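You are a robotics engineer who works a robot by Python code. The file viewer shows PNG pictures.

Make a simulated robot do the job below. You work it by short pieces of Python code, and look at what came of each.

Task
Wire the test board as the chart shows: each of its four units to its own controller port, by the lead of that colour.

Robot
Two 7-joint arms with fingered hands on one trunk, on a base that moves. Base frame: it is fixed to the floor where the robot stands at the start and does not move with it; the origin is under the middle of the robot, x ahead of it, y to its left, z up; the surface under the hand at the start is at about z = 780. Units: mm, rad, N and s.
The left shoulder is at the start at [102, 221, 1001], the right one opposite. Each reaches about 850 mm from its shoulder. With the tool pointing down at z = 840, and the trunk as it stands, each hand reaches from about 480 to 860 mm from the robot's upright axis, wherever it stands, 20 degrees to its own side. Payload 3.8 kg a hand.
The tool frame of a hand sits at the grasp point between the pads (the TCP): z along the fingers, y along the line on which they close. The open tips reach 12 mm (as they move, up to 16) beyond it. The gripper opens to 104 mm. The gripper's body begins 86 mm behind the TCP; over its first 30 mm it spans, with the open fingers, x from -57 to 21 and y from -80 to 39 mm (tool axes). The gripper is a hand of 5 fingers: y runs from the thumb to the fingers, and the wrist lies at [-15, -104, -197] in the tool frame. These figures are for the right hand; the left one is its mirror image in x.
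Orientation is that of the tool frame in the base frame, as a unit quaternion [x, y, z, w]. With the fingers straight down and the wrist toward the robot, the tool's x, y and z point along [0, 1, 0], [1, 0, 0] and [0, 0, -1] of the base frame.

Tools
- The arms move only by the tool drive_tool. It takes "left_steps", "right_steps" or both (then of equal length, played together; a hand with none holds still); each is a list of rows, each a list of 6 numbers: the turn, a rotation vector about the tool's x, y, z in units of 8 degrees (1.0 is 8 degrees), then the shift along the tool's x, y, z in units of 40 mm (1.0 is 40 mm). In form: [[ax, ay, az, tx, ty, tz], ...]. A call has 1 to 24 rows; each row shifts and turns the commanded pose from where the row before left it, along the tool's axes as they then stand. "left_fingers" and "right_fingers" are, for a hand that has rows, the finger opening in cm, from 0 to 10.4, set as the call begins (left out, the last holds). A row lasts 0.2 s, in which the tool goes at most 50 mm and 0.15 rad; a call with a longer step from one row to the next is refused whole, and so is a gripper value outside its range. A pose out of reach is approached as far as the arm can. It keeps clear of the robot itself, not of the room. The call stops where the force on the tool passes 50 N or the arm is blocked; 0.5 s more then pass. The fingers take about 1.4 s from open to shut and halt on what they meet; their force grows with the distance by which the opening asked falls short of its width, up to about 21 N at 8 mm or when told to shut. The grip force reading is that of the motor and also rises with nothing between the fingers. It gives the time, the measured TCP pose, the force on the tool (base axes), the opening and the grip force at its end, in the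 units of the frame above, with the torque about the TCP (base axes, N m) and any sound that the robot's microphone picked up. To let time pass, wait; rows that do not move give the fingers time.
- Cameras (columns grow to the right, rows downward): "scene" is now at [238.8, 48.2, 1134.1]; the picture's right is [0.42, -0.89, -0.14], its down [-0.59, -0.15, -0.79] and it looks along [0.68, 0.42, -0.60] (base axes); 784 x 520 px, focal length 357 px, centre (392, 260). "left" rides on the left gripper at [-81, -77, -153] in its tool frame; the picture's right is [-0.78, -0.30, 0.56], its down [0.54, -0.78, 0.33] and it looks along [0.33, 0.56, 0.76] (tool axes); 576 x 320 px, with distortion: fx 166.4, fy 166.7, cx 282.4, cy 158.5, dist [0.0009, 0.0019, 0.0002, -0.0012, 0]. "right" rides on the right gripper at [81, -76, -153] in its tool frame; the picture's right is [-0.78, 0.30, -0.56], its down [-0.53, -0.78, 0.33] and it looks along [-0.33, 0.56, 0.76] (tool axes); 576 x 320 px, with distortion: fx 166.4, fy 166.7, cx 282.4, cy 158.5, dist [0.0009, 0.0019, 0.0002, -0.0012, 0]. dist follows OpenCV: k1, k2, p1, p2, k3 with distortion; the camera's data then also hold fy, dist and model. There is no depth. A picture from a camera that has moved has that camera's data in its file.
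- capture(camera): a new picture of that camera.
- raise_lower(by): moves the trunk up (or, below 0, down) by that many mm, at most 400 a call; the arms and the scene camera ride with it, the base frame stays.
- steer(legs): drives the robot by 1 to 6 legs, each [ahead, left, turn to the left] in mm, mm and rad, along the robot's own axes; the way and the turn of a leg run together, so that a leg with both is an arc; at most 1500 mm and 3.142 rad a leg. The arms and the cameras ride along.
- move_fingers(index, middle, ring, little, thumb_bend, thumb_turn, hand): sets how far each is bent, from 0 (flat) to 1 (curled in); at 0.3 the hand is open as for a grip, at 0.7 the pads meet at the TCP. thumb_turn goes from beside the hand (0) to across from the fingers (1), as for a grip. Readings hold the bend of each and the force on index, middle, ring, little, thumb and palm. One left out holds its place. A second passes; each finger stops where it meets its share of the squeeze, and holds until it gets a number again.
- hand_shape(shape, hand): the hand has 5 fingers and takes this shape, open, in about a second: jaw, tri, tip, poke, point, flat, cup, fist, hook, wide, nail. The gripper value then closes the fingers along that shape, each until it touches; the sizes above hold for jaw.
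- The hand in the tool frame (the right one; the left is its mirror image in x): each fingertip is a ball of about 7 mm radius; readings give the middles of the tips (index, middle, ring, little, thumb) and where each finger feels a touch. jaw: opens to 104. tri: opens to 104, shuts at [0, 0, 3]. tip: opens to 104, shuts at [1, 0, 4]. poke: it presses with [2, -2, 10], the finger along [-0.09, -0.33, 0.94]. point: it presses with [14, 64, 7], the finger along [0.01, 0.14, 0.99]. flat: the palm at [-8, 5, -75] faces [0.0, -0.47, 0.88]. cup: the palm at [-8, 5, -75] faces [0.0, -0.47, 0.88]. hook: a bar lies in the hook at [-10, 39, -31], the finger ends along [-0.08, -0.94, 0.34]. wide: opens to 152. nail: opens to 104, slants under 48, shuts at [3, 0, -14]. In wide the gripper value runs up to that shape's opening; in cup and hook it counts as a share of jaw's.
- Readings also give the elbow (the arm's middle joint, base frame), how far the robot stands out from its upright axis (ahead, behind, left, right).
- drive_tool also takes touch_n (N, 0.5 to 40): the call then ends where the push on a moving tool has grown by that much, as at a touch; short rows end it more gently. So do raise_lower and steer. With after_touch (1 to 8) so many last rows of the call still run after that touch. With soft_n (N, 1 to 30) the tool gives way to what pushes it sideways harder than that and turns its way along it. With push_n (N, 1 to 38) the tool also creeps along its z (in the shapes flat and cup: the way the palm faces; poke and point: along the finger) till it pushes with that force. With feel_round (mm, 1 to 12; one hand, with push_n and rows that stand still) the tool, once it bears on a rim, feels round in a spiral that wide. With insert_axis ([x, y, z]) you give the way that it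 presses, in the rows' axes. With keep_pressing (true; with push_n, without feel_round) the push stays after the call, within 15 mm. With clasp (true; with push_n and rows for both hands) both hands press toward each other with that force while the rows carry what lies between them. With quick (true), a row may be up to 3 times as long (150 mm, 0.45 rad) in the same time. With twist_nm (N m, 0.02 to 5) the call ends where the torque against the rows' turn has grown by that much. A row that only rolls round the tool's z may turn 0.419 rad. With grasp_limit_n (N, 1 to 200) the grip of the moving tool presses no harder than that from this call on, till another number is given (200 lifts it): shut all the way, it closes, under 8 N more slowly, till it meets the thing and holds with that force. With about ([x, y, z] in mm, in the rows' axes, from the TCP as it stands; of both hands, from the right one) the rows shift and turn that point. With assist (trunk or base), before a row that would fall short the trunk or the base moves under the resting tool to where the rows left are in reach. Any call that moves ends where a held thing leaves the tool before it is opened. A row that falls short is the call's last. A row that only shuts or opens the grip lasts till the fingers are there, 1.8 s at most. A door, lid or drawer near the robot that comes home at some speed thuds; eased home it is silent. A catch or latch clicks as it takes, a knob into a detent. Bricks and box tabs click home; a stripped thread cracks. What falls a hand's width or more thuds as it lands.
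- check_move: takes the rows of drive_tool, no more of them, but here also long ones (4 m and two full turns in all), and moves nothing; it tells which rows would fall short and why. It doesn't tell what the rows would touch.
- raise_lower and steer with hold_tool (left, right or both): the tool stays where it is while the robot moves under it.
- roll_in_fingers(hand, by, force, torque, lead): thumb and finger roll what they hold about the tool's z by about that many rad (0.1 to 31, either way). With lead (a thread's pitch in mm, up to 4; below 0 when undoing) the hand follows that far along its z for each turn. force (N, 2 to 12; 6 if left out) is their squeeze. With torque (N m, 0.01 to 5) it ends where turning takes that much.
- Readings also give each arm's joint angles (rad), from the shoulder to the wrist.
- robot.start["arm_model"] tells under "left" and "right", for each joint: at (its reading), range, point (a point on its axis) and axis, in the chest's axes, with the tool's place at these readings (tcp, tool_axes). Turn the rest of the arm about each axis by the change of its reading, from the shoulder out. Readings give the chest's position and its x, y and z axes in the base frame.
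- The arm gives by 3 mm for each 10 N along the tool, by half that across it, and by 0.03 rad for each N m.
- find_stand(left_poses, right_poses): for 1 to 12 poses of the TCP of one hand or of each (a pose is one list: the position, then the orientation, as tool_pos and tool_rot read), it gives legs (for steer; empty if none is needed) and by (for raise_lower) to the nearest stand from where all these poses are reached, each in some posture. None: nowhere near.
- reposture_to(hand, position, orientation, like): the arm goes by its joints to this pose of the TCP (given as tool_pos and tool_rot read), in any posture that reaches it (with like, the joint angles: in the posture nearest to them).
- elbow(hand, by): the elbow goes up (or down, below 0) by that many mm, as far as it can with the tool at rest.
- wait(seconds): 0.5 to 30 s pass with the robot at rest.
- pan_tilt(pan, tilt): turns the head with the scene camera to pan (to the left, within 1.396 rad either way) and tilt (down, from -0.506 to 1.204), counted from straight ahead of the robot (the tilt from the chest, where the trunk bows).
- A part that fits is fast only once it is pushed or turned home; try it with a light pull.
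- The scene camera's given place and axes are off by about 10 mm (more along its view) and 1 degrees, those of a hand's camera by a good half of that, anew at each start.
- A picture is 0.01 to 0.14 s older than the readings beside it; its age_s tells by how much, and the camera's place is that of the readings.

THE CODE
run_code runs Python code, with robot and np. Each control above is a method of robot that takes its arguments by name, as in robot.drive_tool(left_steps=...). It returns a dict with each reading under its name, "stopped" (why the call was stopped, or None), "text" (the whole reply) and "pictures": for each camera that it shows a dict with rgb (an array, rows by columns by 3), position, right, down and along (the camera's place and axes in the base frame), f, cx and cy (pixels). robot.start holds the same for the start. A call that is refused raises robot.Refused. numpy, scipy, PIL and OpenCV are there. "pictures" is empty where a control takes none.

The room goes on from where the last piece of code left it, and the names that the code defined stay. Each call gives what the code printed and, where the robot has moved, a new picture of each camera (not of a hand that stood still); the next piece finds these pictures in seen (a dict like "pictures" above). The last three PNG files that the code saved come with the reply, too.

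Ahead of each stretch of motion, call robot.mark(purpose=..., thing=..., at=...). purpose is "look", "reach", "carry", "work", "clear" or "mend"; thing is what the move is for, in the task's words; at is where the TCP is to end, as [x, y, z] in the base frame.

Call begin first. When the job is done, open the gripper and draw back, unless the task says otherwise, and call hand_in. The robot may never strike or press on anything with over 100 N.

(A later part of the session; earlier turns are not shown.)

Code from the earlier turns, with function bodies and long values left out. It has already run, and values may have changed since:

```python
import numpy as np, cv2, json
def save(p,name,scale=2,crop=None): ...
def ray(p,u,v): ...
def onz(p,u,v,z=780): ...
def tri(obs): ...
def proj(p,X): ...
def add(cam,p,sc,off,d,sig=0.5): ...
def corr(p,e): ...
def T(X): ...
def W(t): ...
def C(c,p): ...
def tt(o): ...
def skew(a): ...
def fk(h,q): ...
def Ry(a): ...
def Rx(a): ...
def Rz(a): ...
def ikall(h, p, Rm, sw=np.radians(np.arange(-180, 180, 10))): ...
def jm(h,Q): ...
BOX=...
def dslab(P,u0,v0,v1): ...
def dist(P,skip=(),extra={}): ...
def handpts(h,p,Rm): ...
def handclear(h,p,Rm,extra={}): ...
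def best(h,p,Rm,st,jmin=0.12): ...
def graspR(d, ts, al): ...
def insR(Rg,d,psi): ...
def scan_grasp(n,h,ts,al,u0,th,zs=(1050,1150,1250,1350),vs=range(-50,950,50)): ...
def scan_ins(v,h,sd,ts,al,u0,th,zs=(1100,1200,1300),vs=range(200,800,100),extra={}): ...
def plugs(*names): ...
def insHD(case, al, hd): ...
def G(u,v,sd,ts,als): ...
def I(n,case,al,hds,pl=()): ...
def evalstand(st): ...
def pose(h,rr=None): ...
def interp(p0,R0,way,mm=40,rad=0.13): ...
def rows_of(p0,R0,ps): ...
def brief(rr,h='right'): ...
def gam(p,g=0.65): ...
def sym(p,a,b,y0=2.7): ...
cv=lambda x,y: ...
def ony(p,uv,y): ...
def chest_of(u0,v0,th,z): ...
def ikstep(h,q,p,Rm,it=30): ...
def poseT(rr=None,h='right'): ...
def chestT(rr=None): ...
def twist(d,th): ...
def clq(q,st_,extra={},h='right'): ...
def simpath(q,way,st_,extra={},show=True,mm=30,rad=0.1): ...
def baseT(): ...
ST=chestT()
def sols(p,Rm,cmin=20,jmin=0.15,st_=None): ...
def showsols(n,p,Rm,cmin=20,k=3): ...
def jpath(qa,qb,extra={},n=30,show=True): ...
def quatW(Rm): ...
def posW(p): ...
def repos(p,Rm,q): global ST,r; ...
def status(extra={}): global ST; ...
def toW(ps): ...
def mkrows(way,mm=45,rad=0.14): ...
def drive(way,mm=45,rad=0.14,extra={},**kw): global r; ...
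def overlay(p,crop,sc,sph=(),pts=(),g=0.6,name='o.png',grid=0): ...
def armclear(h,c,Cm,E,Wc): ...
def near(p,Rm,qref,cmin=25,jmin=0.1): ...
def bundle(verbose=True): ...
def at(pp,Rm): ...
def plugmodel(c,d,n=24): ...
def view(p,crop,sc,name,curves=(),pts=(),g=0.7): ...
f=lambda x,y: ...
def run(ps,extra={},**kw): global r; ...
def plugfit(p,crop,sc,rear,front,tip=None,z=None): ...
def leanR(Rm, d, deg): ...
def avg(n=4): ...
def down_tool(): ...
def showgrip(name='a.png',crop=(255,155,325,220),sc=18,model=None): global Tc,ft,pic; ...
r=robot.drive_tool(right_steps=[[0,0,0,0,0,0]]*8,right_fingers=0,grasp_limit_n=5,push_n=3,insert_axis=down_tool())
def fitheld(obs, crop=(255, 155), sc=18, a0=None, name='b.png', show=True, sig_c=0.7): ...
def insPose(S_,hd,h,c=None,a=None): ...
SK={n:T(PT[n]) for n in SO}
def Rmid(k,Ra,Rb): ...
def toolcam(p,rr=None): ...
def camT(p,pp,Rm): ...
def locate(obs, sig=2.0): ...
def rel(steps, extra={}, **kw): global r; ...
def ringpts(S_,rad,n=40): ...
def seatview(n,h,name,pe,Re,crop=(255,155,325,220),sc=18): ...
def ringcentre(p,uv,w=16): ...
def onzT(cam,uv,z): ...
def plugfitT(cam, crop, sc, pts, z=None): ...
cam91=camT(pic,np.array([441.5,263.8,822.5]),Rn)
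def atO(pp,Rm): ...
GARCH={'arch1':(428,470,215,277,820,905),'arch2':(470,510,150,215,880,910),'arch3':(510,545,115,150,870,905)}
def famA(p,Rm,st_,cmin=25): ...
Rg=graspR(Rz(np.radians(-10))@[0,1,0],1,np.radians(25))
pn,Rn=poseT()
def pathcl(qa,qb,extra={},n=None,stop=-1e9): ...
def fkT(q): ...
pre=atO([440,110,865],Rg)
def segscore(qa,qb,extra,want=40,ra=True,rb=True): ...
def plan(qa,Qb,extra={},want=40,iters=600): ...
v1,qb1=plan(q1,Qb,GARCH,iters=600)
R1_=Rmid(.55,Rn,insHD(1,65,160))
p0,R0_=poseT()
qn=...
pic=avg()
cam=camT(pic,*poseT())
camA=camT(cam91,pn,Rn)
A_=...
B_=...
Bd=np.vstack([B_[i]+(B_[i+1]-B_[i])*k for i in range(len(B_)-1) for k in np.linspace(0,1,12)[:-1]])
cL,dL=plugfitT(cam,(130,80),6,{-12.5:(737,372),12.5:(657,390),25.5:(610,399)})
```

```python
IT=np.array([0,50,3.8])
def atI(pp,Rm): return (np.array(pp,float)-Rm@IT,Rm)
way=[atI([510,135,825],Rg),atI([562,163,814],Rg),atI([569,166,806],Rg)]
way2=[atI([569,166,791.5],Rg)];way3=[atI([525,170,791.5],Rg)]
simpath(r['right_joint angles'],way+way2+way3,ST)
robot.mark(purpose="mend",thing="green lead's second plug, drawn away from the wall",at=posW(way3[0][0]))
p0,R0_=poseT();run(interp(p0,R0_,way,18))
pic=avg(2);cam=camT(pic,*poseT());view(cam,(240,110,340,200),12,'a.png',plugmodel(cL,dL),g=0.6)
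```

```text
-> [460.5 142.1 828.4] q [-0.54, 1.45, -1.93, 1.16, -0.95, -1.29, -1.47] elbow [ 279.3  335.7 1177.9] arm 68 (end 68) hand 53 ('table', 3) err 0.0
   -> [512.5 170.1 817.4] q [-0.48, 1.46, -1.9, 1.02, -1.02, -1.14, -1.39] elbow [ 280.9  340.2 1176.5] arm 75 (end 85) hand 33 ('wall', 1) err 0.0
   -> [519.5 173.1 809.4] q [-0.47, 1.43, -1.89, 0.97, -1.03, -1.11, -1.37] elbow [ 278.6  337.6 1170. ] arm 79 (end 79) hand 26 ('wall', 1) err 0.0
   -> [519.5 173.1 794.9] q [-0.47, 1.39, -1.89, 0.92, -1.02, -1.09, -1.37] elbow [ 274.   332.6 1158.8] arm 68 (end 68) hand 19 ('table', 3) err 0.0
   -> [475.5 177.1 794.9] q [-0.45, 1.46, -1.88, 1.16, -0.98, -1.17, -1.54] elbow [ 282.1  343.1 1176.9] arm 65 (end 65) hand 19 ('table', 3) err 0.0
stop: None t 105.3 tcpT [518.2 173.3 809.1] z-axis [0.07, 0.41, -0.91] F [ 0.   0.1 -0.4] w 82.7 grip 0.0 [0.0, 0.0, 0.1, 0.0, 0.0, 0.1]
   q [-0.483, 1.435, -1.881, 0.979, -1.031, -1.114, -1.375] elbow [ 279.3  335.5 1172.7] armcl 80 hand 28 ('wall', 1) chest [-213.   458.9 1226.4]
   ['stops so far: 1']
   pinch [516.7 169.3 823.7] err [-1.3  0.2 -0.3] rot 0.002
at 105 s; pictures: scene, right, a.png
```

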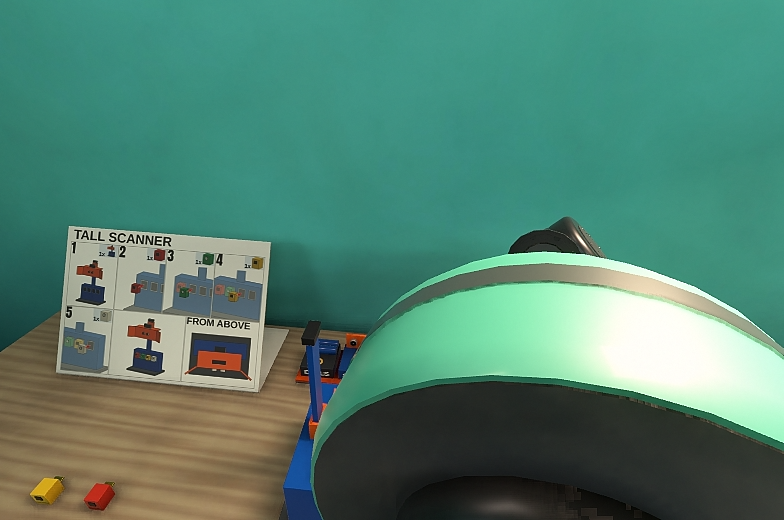

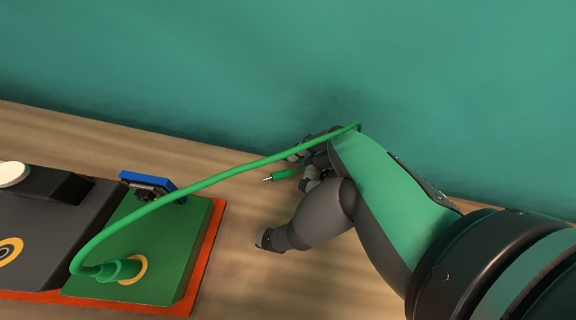

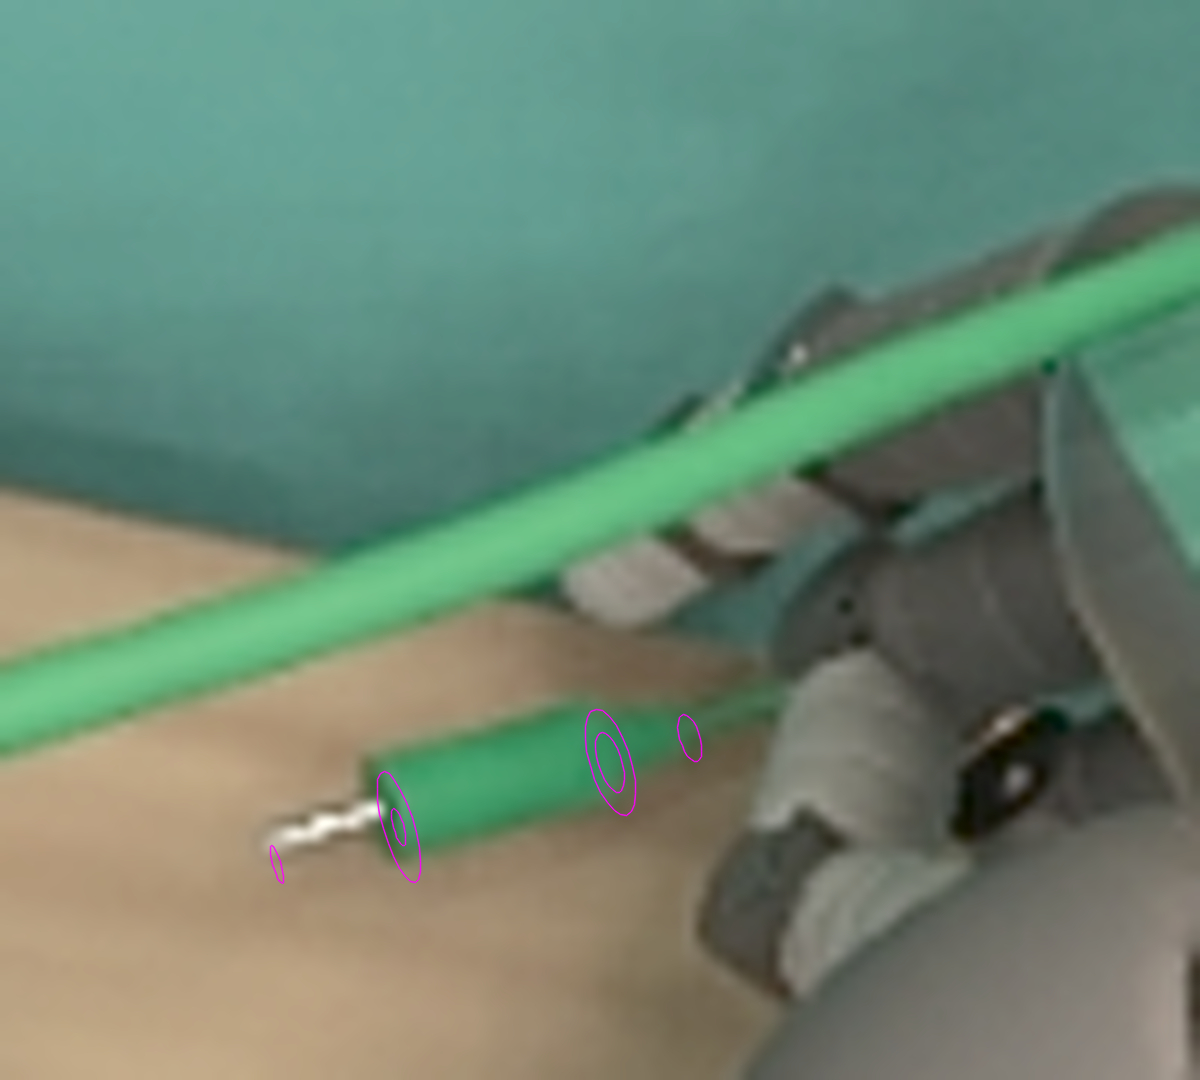

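```python
hc=np.array([0,0,0.]);ha=np.array([0,0,1.])
rel([(1,0,-5),(1,0,-5),(0,0,-4.3)]+[(-5,0.3,0)]*9,touch_n=4)
pic=avg(2);cam=camT(pic,*poseT());view(cam,(240,110,340,200),12,'a.png',g=0.6)
```

```text
stop: None t 108.0 tcpT [476.8 176.3 794.2] z-axis [0.07, 0.42, -0.91] F [-0.2  0.   1.2] w 82.8 grip 0.1 [0.2, 0.0, 0.1, 0.1, 0.0, 0.0]
   q [-0.469, 1.461, -1.855, 1.155, -0.986, -1.166, -1.536] elbow [ 282.9  342.1 1173.2] armcl 64 hand 18 ('table', 3) chest [-213.1  459.  1226.4]
   ['stops so far: 1']
   moved [-41.4   2.9 -14.9] tip z 770.7 touch None
at 108 s; pictures: scene, right, a.png
```

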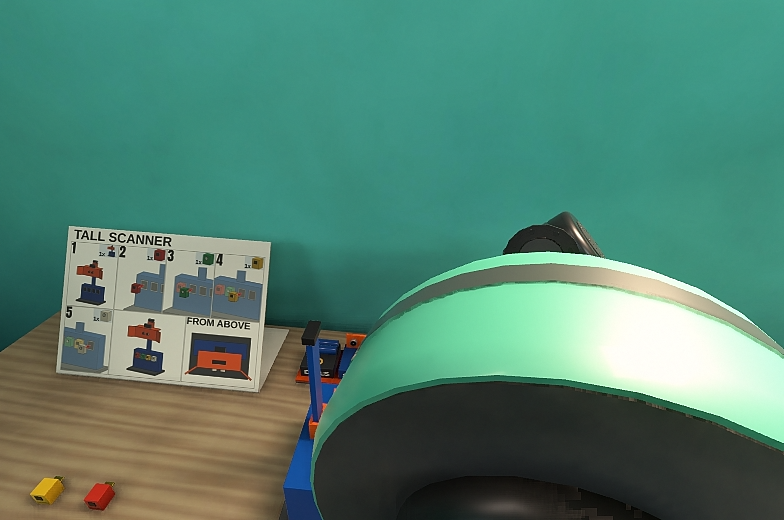

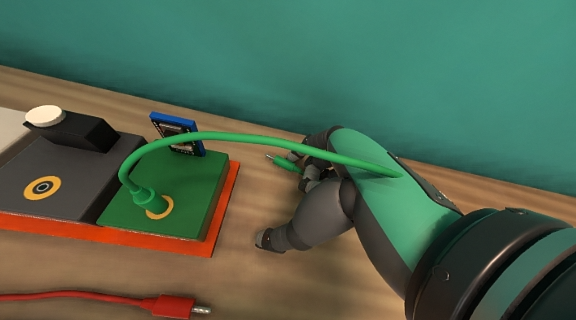

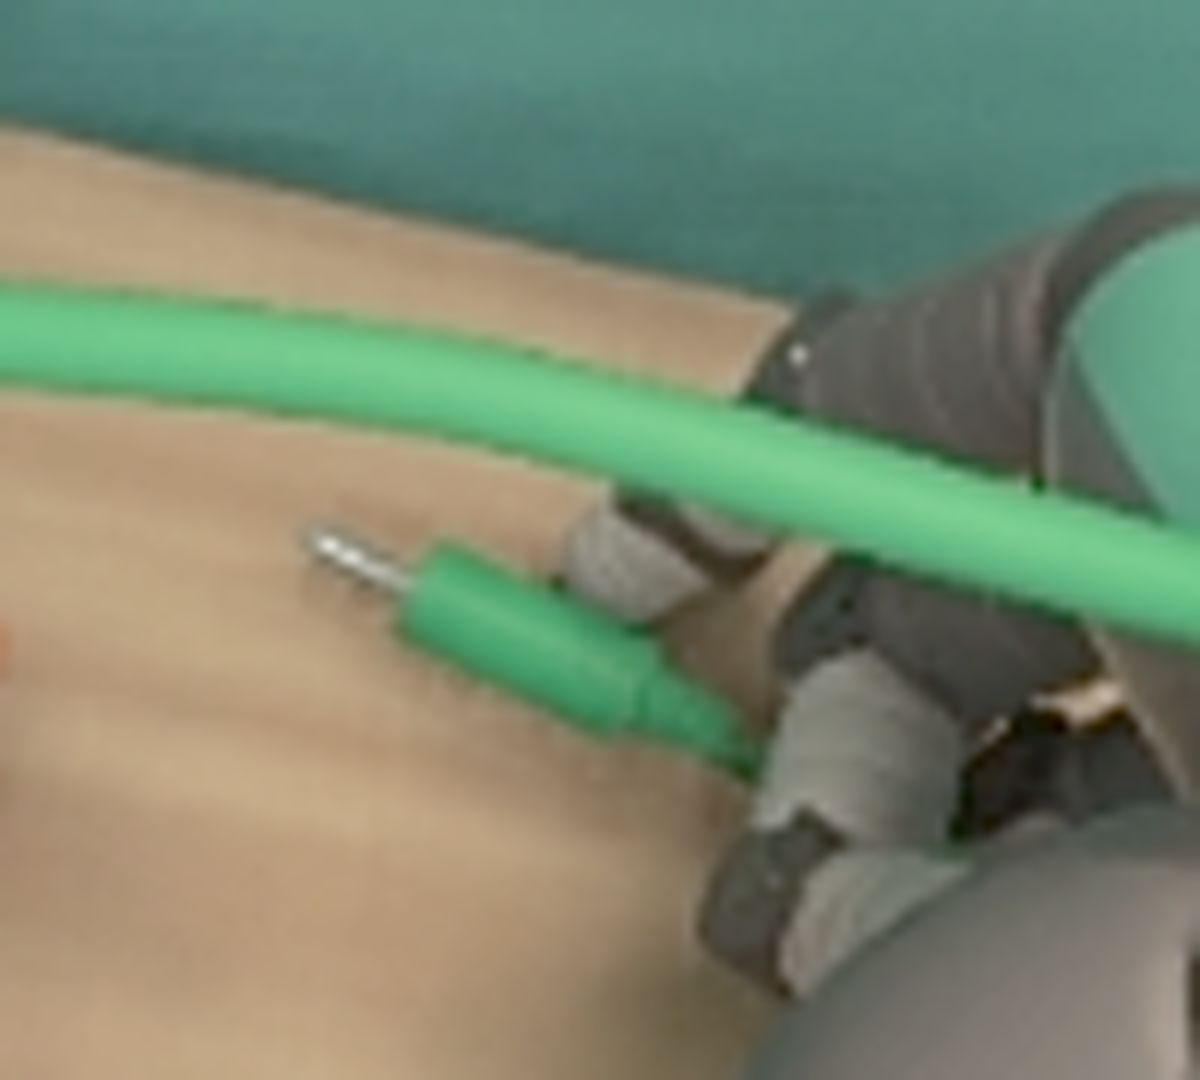

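```python
cL,dL=plugfitT(cam,(240,110),12,{-12.5:(628,688),12.5:(425,585),25.5:(308,538)})
robot.mark(purpose="reach",thing="green lead, its second plug",at=posW(cL))
Rg=graspR(dL,1,np.radians(27));gp=(cL-3*dL)*[1,1,0]
P_=at(gp+[0,0,807],Rg);simpath(r['right_joint angles'],[P_,at(gp+[0,0,790],Rg)],ST)
p0,R0_=poseT();run(interp(p0,R0_,[P_],14,0.06)+[P_]*3,right_fingers=2.2)
pic=avg(2);cam=camT(pic,*poseT());ft=np.array(r['right_fingertips']);print(ft[0],ft[4]);view(cam,(240,140,340,230),12,'a.png',plugmodel(cL,dL),g=0.6)
```

```text
plug [515.8 177.2 788. ] dir [0.263, 0.965, 0.0] res [ 0.7  0.2 -0.5  0.1 -0.1 -0.4]
   -> [517.1 178.7 792.6] q [-0.46, 1.43, -1.84, 1.01, -0.99, -1.05, -1.38] elbow [ 278.7  339.1 1167.5] arm 72 (end 75) hand 17 ('table', 3) err 0.0
   -> [517.1 178.7 775.6] q [-0.45, 1.37, -1.84, 0.94, -0.98, -1.03, -1.38] elbow [ 273.1  333.3 1153.7] arm 61 (end 61) hand -0 ('table', 3) err 0.0
stop: None t 109.7 tcpT [516.2 178.7 791.8] z-axis [0.12, 0.44, -0.89] F [ 0.1  0.6 -1.2] w 24.4 grip 3.5 [0.1, 0.0, 0.0, 0.0, 0.0, 0.1]
   q [-0.459, 1.433, -1.838, 1.021, -0.986, -1.054, -1.388] elbow [ 277.9  335.8 1169.5] armcl 76 hand 17 ('table', 3) chest [-213.1  459.1 1226.4]
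   ['stops so far: 1']
   pinch [514.2 174.4 806.2] err [-0.9  0.1 -0.8] rot 0.003
[  2.3  18.3 -14.7] [  2.  -21.4 -15.3]
at 110 s; pictures: scene, right, a.png
```

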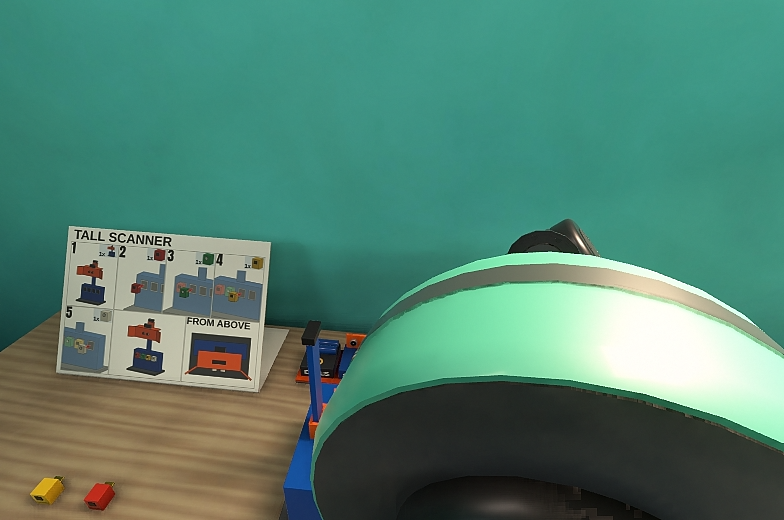

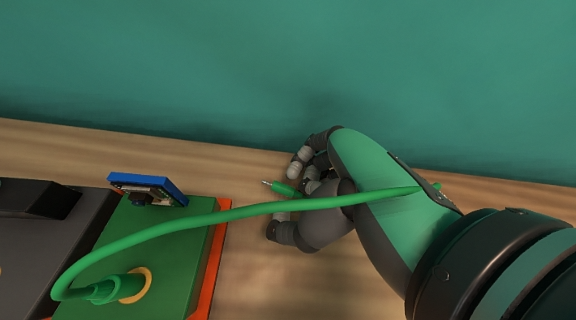

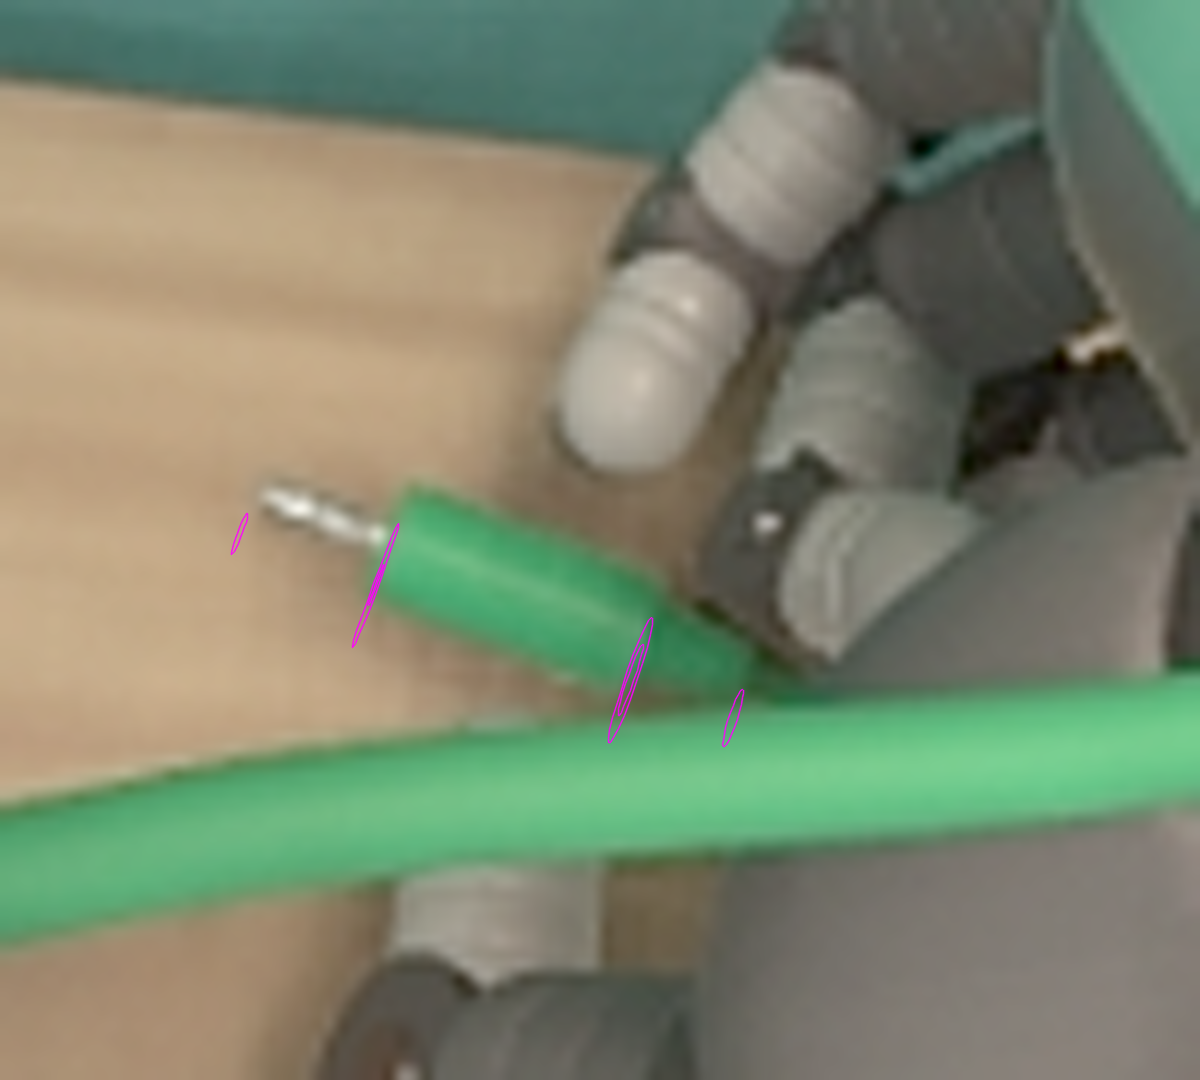

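```python
def setdown(c,d,back=3.0,zlow=786.):
    # from the hover, relative to this picture's pose: nails on the table round the plug
    global r
    p0,R0_=poseT();ftt=np.array(r['right_fingertips']);pp=p0+R0_@((ftt[0]+ftt[4])/2);g=c-back*d;dxy=(g-pp)*[1,1,0];dz=pp[2]-796.5
    n=max(2,int(np.ceil(dz/5)));st_=[tuple(dxy/2+[0,0,-dz/n])]*2+[(0,0,-dz/n)]*(n-2)+[(0,0,-1.)]*int(796.5-zlow)
    print('shift',dxy,dz);rel(st_,touch_n=2.5)
def shut(lim=5):
    global r
    r=robot.drive_tool(right_steps=[[0,0,0,0,0,0]]*6,right_fingers=0,grasp_limit_n=lim,push_n=3,insert_axis=down_tool());status()
cL,dL=plugfitT(cam,(240,140),12,{-22.5:(745,675),-12.5:(643,635),12.5:(392,543),25.5:(262,492)})
setdown(cL,dL)
if r['stopped'] and max(r['right_finger forces'][1:4])<0.8:
    shut();showgrip('a.png',crop=(250,150,320,215))
```

```text
plug [520.2 176.  788. ] dir [0.268, 0.964, 0.0] res [-0.1 -0.1  0.   0.1  0.  -0.1  0.1  0.1]
shift [ 6.  -1.3 -0. ] 9.649311615629472
stop: None t 112.5 tcpT [522.5 177.8 774.5] z-axis [0.12, 0.44, -0.89] F [-0.9 -0.5  0.3] w 22.6 grip 0.1 [0.0, 0.0, 0.0, 0.1, 1.1, 0.0]
   q [-0.454, 1.36, -1.831, 0.909, -0.991, -1.014, -1.36] elbow [ 273.3  331.8 1150.4] armcl 58 hand -2 ('table', 3) chest [-213.2  459.  1226.4]
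   ['stops so far: 1']
   moved [  6.3  -0.9 -17.3] tip z 751.3 touch [None, None, None, None, [-1.7, -21.6, -7.8]]
at 112 s; pictures: scene, right
```

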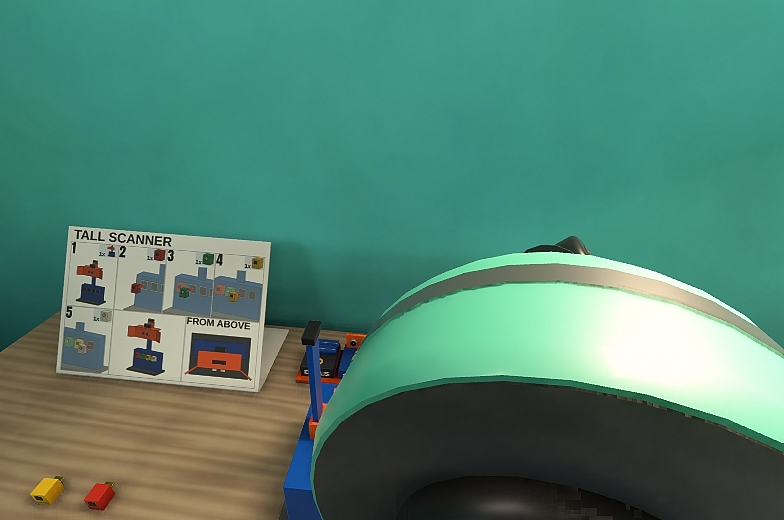

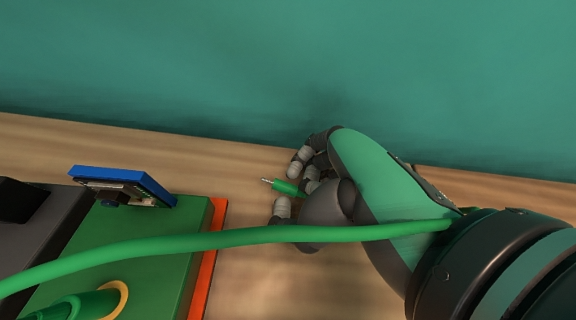

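```python
shut();showgrip('a.png',crop=(250,155,320,220))
if r['right_gripper_width']>5 and r['right_finger_force']>2:
    robot.mark(purpose="carry",thing="green lead to controller port 1",at=posW(SK['p1']+[0,0,20]))
    rel([(0,0,7)]*3+[(-4,0,8)]*3,right_fingers=0,grasp_limit_n=13);showgrip('b.png',crop=(250,155,320,220))
```

```text
stop: None t 114.9 tcpT [522.3 177.6 774. ] z-axis [0.12, 0.44, -0.89] F [-0.7 -0.1  2.2] w 7.5 grip 5.2 [4.0, 0.0, 0.1, 0.0, 6.0, 0.1]
   q [-0.454, 1.358, -1.829, 0.906, -0.99, -1.012, -1.36] elbow [ 269.   331.1 1152.7] armcl 58 hand -2 ('table', 3) chest [-213.5  459.1 1226.4]
   ['stops so far: 1']
tips [  4.    8.8 -14. ] [  2.9 -13.2 -14.7] dist 22.0 {'right_touch': [[3.0, 3.2, -13.6], None, None, None, [1.7, -9.2, -12.3]]}
stop: None t 116.6 tcpT [510.8 178.7 817.4] z-axis [0.12, 0.44, -0.89] F [0.  0.1 0.1] w 7.4 grip 5.5 [4.7, 0.1, 0.0, 0.0, 4.7, 0.0]
   q [-0.482, 1.51, -1.841, 1.131, -0.986, -1.103, -1.401] elbow [ 286.4  347.3 1185.6] armcl 89 hand 38 ('wall', 1) chest [-213.1  459.1 1226.4]
   ['stops so far: 1']
   moved [-11.5   1.   43.4] tip z 794.2 touch [[3.2, 4.6, -13.3], None, None, None, [1.9, -6.1, -14.0]]
tips [  4.    8.8 -14. ] [  3.4 -12.5 -16.2] dist 21.4 {'right_touch': [[3.2, 4.6, -13.3], None, None, None, [1.9, -6.1, -14.0]]}
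at 117 s; pictures: scene, right, a.png, b.png
```

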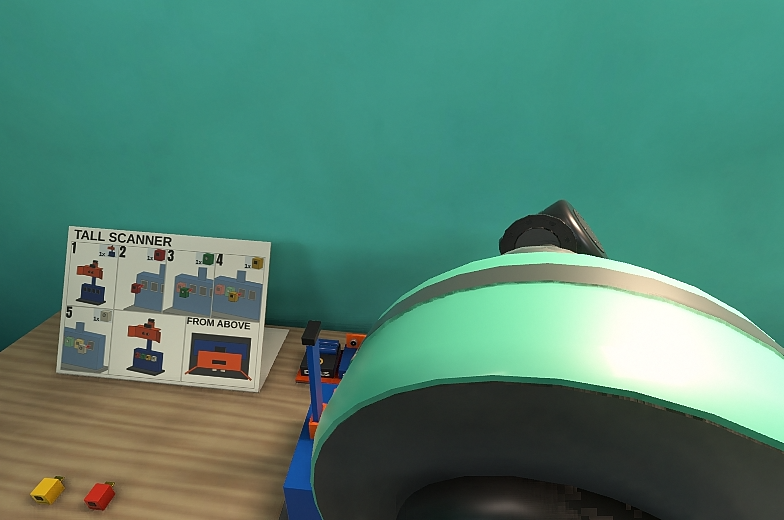

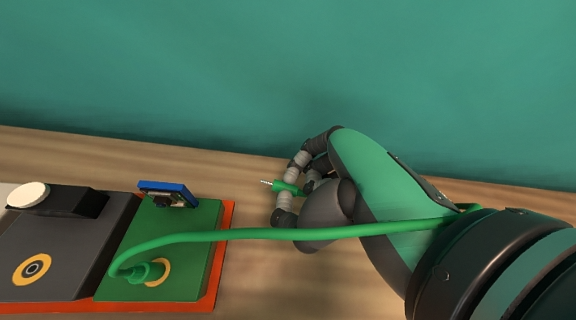

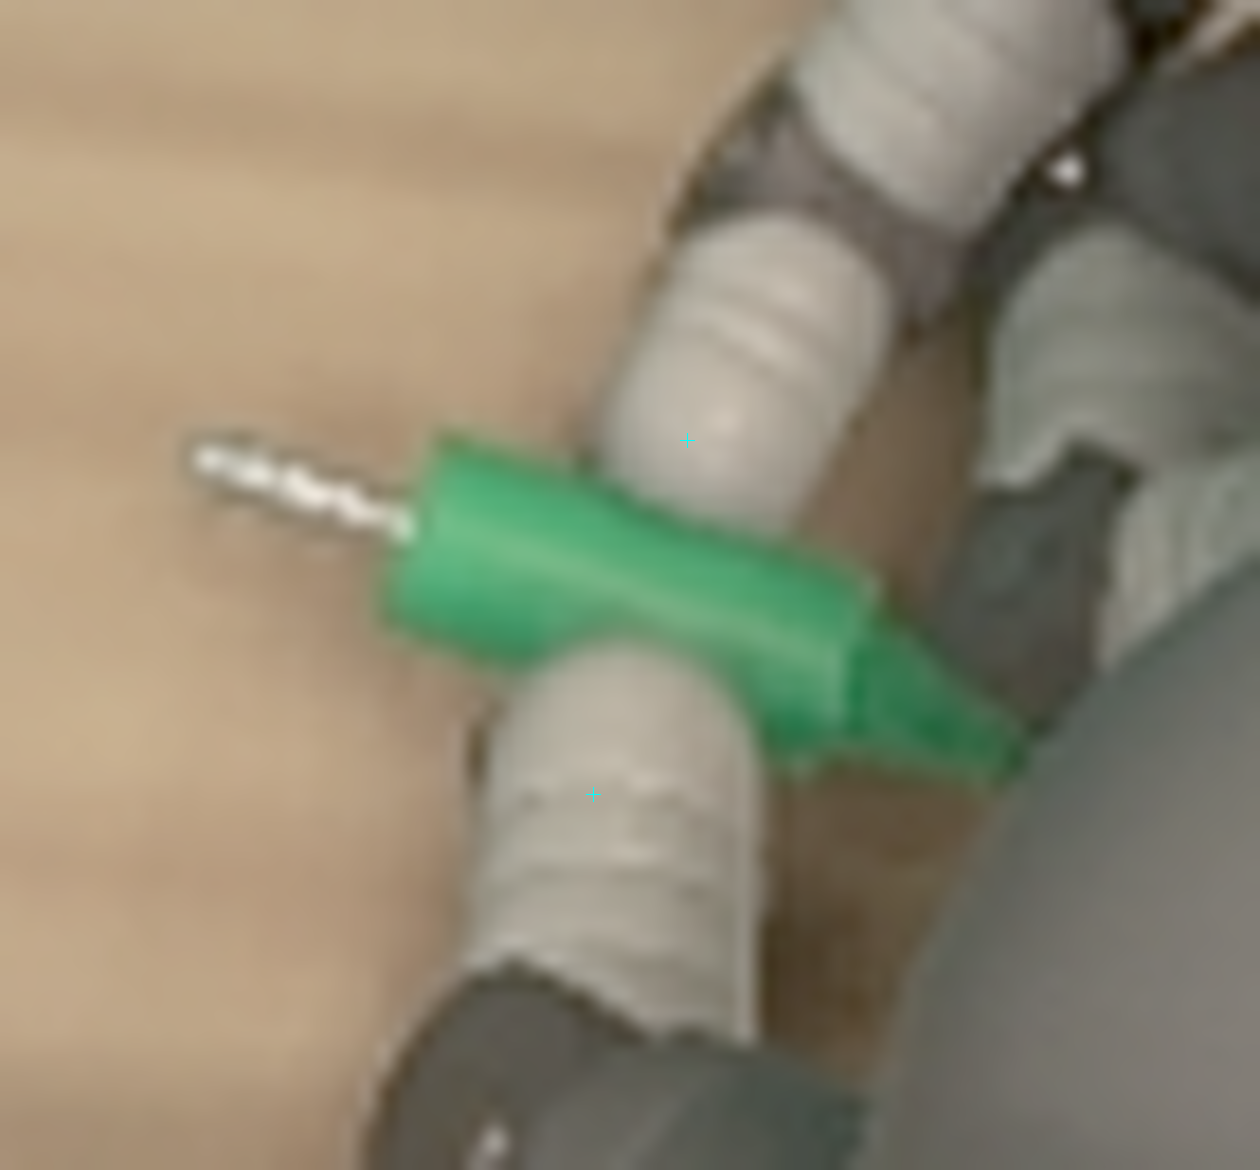

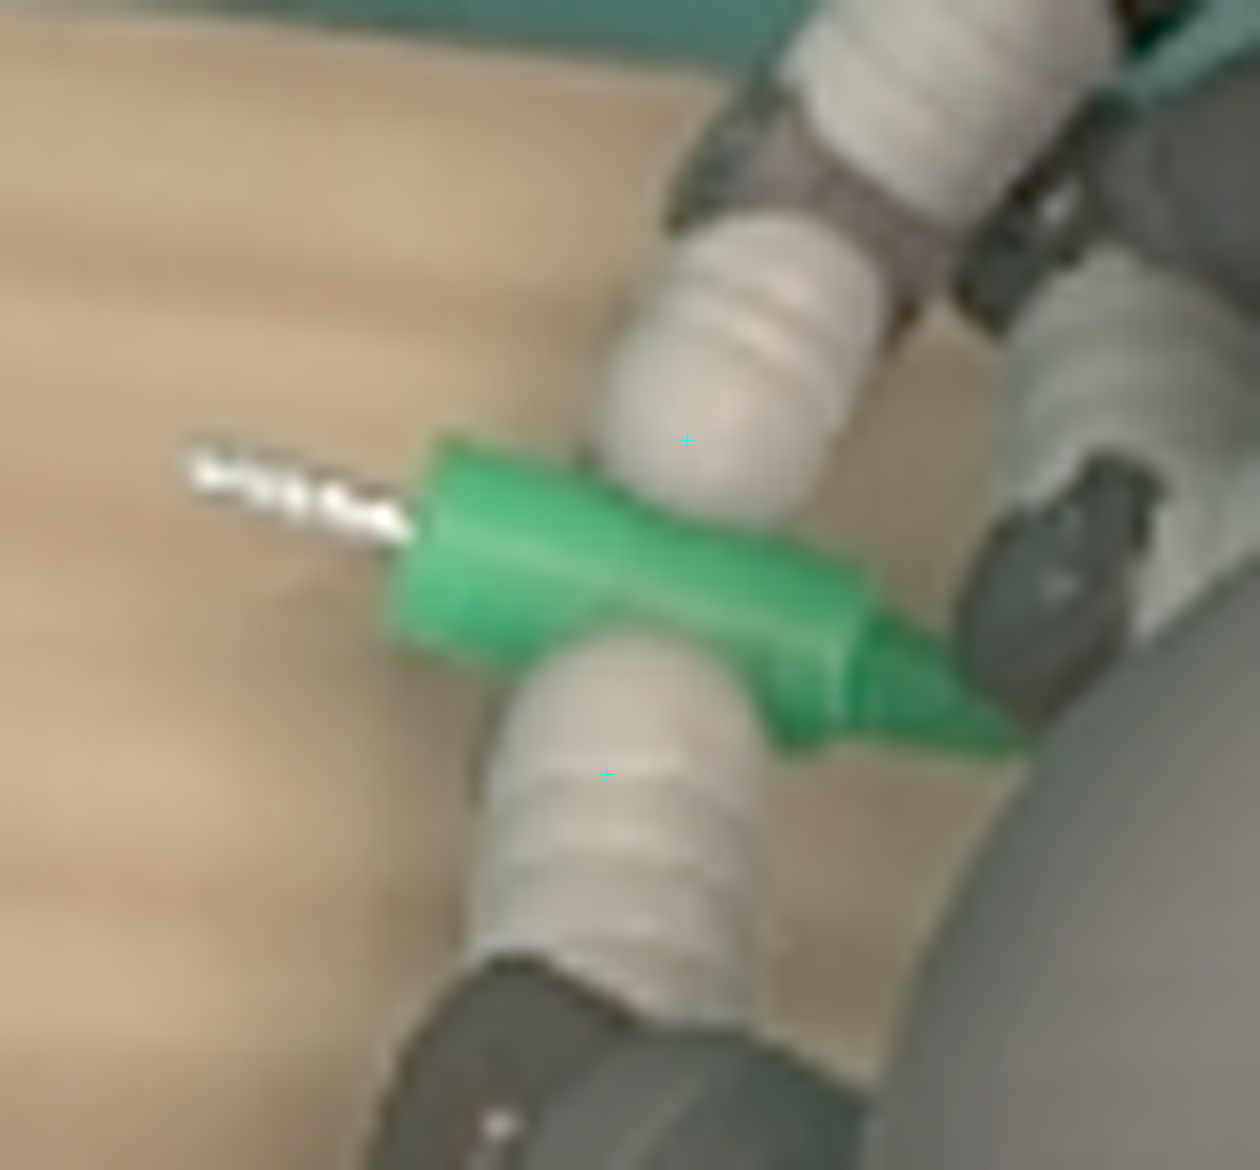

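```python
CR2=(250,155)
hc,ha=fitheld({-22.5:(985,735),-12.5:(830,675),12.5:(413,530),25.5:(185,463)},crop=CR2,a0=[.9,0,.44],show=False)
pn,Rn=poseT();qnow=np.array(r['right_joint angles']);dW=Rn@ha
def atC(pp,Rm): return (np.array(pp,float)-Rm@hc,Rm)
PLG=plugs('camera')
for lean in(20,35):
    R1_=leanR(Rn,dW,-lean);print(lean,(R1_@[0,.65,.76]).round(2).tolist())
    q1=simpath(qnow,[atC([470,200,870],leanR(Rn,dW,-lean*.6)),atC([430,225,930],R1_),atC([415,240,990],R1_)],ST,PLG)
P_=insPose(SK['p1'],-150,60);showsols('hover',*P_)
for h in(-5,-13.5): print(handclear('right',*insPose(SK['p1'],-150,h)))
```

```text
centre [  4.   -1.8 -12.7] axis [0.93, -0.07, 0.36] alpha 21.2 tip [27.3 -3.6 -3.7] +- [0.6 0.9 1.9] contact [  2.5  -0.8 -13.7] cost 2.8
20 [0.44, 0.24, -0.86]
   -> [469.6 202.2 856.7] q [-0.5, 1.7, -1.86, 1.34, -1.25, -1.16, -1.25] elbow [ 295.9  375.7 1236. ] arm 96 (end 108) hand 45 ('board', 3) err 0.0
   -> [427.7 227.5 917. ] q [-0.55, 1.91, -1.89, 1.57, -1.43, -1.25, -1.18] elbow [ 296.1  411.8 1285.8] arm 111 (end 125) hand 47 ('pl_camera', 3) err 0.0
   -> [412.7 242.5 977. ] q [-0.59, 2.06, -1.94, 1.72, -1.48, -1.34, -1.16] elbow [ 288.3  442.9 1320.6] arm 130 (end 146) hand 71 ('pl_camera', 0) err 0.0
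35 [0.21, 0.29, -0.94]
   -> [467.5 202.6 857. ] q [-0.52, 1.66, -1.88, 1.2, -1.44, -1.18, -1.03] elbow [ 294.7  369.8 1227.5] arm 100 (end 128) hand 45 ('board', 3) err 0.0
   -> [424.5 228.  918.1] q [-0.57, 1.83, -1.9, 1.33, -1.7, -1.34, -0.87] elbow [ 297.6  398.6 1267.2] arm 136 (end 136) hand 44 ('fcam', 0) err 0.0
   -> [409.5 243.  978.1] q [-0.6, 1.99, -1.95, 1.5, -1.73, -1.43, -0.89] elbow [ 293.2  429.6 1303.6] arm 141 (end 151) hand 63 ('pl_camera', 0) err 0.0
hover 64
     [-0.37, 1.99, -1.29, 1.88, 1.82, 1.48, -1.18] cl 68 E [ 293.   426.1 1303.1] 32
     [-0.37, 1.99, -1.29, 1.88, -1.33, -1.48, 1.97] cl 68 E [ 293.   426.1 1303.1] 32
(9.30125912930896, 'table', 17)
(0.8012591293089599, 'table', 17)
at 117 s; pictures: none, as the robot has not moved
```

```python
import inspect, time
status()
from PIL import Image
p=robot.capture(camera='right')
Image.fromarray(p['pictures']['right']['rgb']).resize((1152,640),Image.LANCZOS).save('r.png')
p=robot.capture(camera='scene')
Image.fromarray(p['pictures']['scene']['rgb']).save('s.png')
p=robot.capture(camera='left')
Image.fromarray(p['pictures']['left']['rgb']).resize((1152,640),Image.LANCZOS).save('l.png')
```

```text
stop: None t 116.6 tcpT [510.8 178.7 817.4] z-axis [0.12, 0.44, -0.89] F [0.  0.1 0.1] w 7.4 grip 5.5 [4.7, 0.1, 0.0, 0.0, 4.7, 0.0]
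   q [-0.482, 1.51, -1.841, 1.131, -0.986, -1.103, -1.401] elbow [ 286.4  347.3 1185.6] armcl 89 hand 38 ('wall', 1) chest [-213.1  459.1 1226.4]
   ['stops so far: 1']
at 117 s; pictures: r.png, s.png, l.png
```

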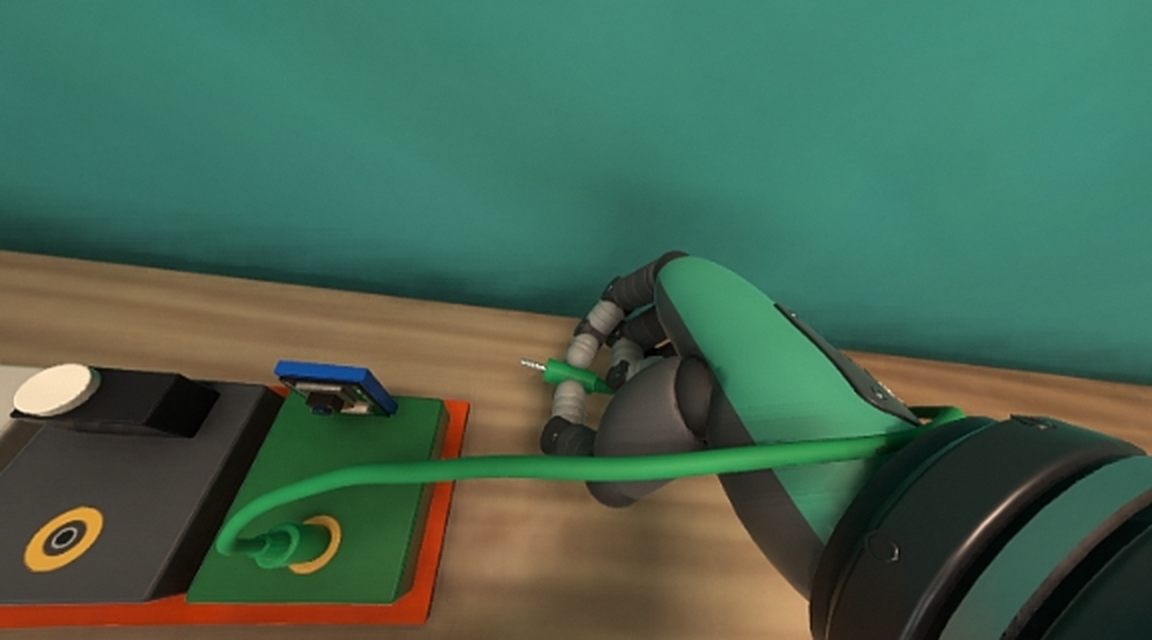

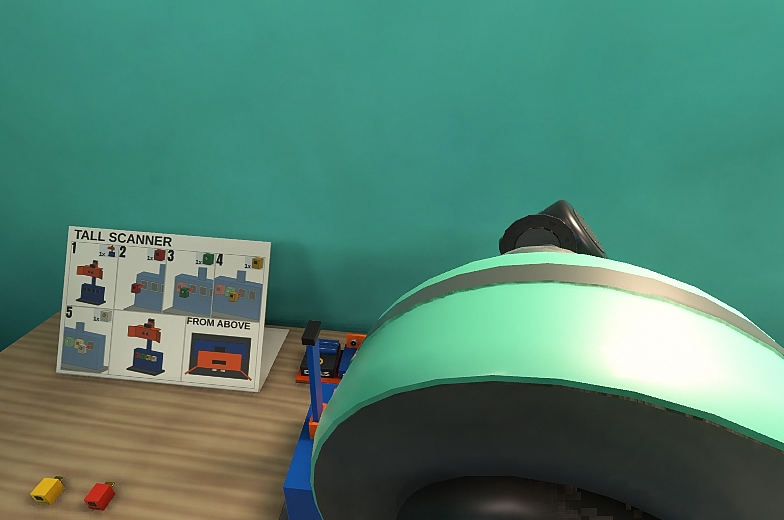

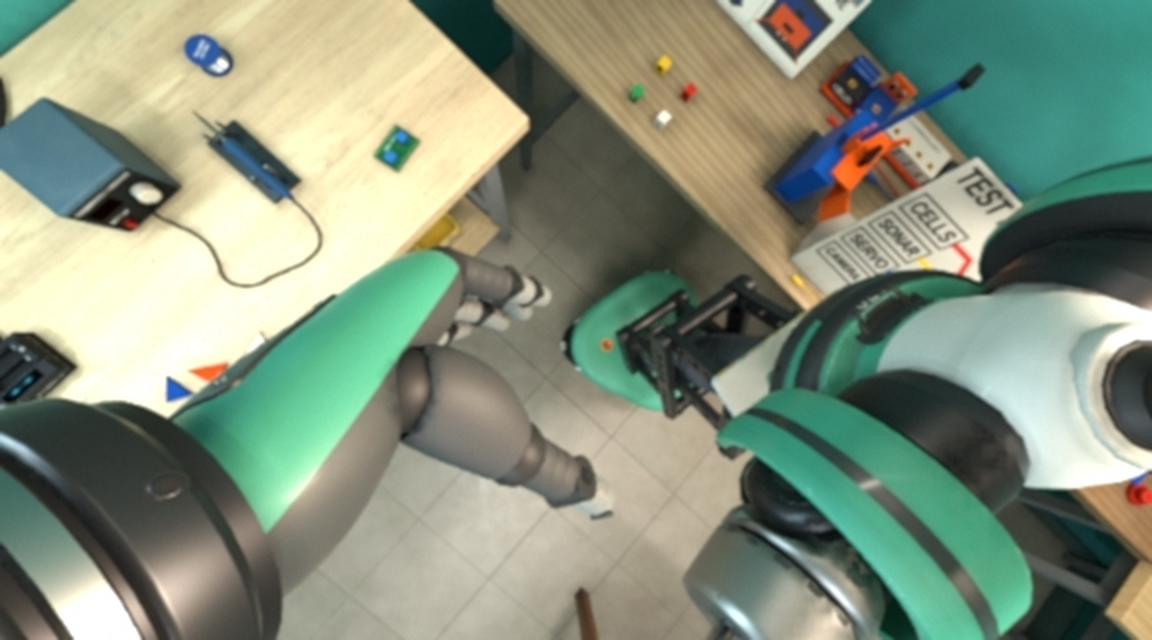

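```python
np.set_printoptions(precision=2,suppress=True)
p,Rm=poseT();print(p);print(Rm);print('Rn',Rn);print('dW',dW,'R1_',R1_); print(hc,ha)
print(BOX)
```

```text
[510.75 178.66 817.4 ]
[[ 0.23  0.97  0.12]
 [ 0.86 -0.26  0.44]
 [ 0.45 -0.   -0.89]]
Rn [[ 0.23  0.97  0.12]
 [ 0.86 -0.26  0.44]
 [ 0.45 -0.   -0.89]]
dW [0.19 0.98 0.1 ] R1_ [[ 0.43  0.8  -0.42]
 [ 0.83 -0.17  0.53]
 [ 0.35 -0.57 -0.74]]
[  4.01  -1.83 -12.71] [ 0.93 -0.07  0.36]
{'scanbody': (140, 310, 608, 650, 780, 901), 'scanor': (150, 305, 560, 620, 780, 903), 'wingB': (298, 335, 537, 570, 780, 903), 'wingF': (110, 165, 535, 570, 780, 895), 'scanbase': (132, 320, 538, 672, 780, 790), 'tower': (210, 248, 615, 645, 780, 1090), 'board': (414, 492, 237, 720, 780, 821), 'fsonar': (472, 490, 568, 638, 780, 864), 'fservo': (464, 492, 330, 375, 780, 854), 'fcam': (480, 490, 252, 291, 780, 871), 'fcells': (458, 502, 650, 720, 780, 844), 'table': (0, 575, 0, 1400, 755, 783), 'table2': (165, 575, -700, 0, 755, 782), 'wall': (600, 700, -2000, 2000, 0, 2500), 'plate': (400, 505, 226, 728, 780, 791), 'flens': (469, 482, 262, 281, 838, 859), 'rib1': (150, 240, 173, 181, 780, 1000), 'rib2': (150, 240, 426, 434, 780, 1000), 'cbase': (55, 252, 92, 515, 780, 786)}
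at 117 s; pictures: none, as the robot has not moved
```

```python
lean=35
way=[atC([470,200,870],leanR(Rn,dW,-lean*.6)),atC([435,222,925],R1_)]
p0,R0_=poseT()
run(interp(p0,R0_,way,25,0.1),touch_n=3)
```

```text
stop: stopped in row 7 (right hand): the force on the tool changed by as much as was asked; the commanded pose now lies on the row's line, as far along as the tool got t 121.8 tcpT [443.37 216.19 892.  ] z-axis [-0.35, 0.52, -0.78] F [-0.11  2.06 -2.2 ] w 4.8 grip 12.8 [11.1, 0.1, 0.0, 0.1, 10.6, 0.0]
   q [-0.565, 1.752, -1.878, 1.264, -1.606, -1.279, -0.913] elbow [ 295.17  383.1  1248.5 ] armcl 135 hand 44 ('fcam', 0) chest [-212.87  459.03 1226.4 ]
   ['stops so far: 1', "stopped in row 7 (right hand): the force on the tool changed by as much as was asked; the commanded pose now lies on the row's line, as far along as the tool got"]
   pinch [448.85 210.52 904.99] err [ 13.91  -8.85 -21.12] rot 0.086
at 122 s; pictures: scene, right
```

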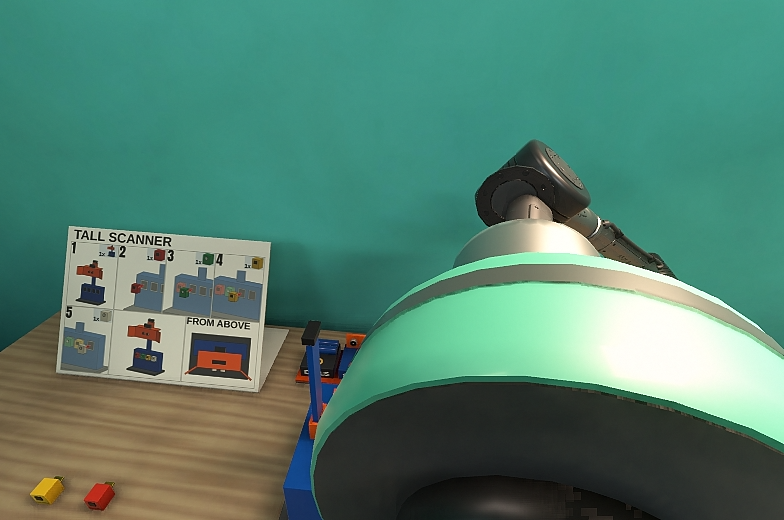

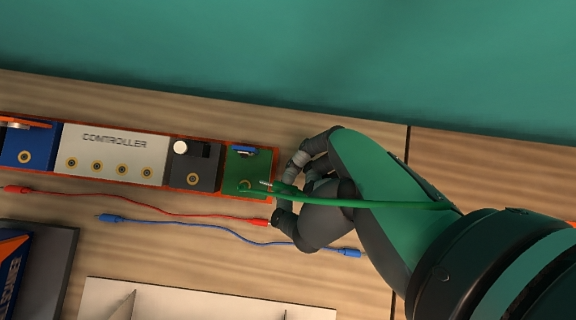

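```python
pic=avg()
im=Image.fromarray(pic['rgb'].astype(np.uint8)) if isinstance(pic,dict) else None
im.crop((200,100,576,320)).resize((1504,880),Image.LANCZOS).point(lambda v:int(255*(v/255)**0.65)).save('r.png')
showgrip('a.png',(250,155,320,220))
print(r['text'])
```

```text
tips [  4.8   9.1 -13.1] [  2.2 -11.8 -15.4] dist 21.2 {'right_touch': [[3.8, 4.2, -10.5], None, None, None, [4.0, -7.4, -11.1]]}
time_s: 121.8
left_tool_pos: [-200.2, 693.5, 1310.2]
left_tool_rot: [0.07, 0.921, -0.325, 0.205]
left_ft_force: [0.5, 0.1, -0.4]
left_torque: [-0.01, 0.01, -0.01]
left_gripper_width: 103.7
left_finger_force: 0.2
left_shape: jaw
left_bend: [0.3, 0.3, 0.3, 0.3, 0.3, 0.97]
left_finger forces: [0.0, 0.0, 0.0, 0.0, 0.0, 0.0]
left_fingertips: [[-5.2, 57.9, 3.3], [11.0, 59.3, 3.2], [28.2, 60.2, 0.2], [43.4, 57.2, -18.8], [0.4, -58.9, 3.1]]
left_joint angles: [0.271, 1.868, 0.405, 1.691, 2.456, -1.96, 0.524]
left_elbow: [-365.0, 463.7, 1324.6]
right_tool_pos: [817.5, 283.9, 892.0]
right_tool_rot: [0.714, 0.618, -0.024, -0.329]
right_ft_force: [-0.5, 2.0, -2.2]
right_torque: [-0.06, -0.04, 0.01]
right_gripper_width: 4.8
right_finger_force: 12.8
right_shape: nail
right_bend: [0.75, 1.0, 1.0, 1.0, 0.5, 1.0]
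right_finger forces: [11.1, 0.1, 0.0, 0.1, 10.6, 0.0]
right_fingertips: [[4.8, 9.1, -13.1], [-9.1, -2.8, -59.3], [-24.5, -4.0, -64.8], [-36.5, -4.9, -71.0], [2.2, -11.8, -15.4]]
right_touch: [[3.8, 4.2, -10.5], -, -, -, [4.0, -7.4, -11.1]]
right_joint angles: [-0.565, 1.752, -1.878, 1.264, -1.606, -1.279, -0.913]
right_elbow: [640.2, 419.5, 1248.5]
right joints allow a turn about the tool's z of: [1.745, -1.047]
trunk travel left (down, up): [-298.0, 159.0]
robot x, y, heading: [131.3, 406.9, 1.531]
stands out: [359.0, 365.0, 564.0, 771.0]
chest position: [127.0, 397.2, 1226.4]
chest axes: [[0.0429, 0.9968, -0.0678], [-0.9991, 0.043, 0.0002], [0.0032, 0.0677, 0.9977]]
head pan, tilt: [-1.25, 0.501]
stops so far: 1
stopped in row 7 (right hand): the force on the tool changed by as much as was asked; the commanded pose now lies on the row's line, as far along as the tool got
at 122 s; pictures: r.png, a.png
```

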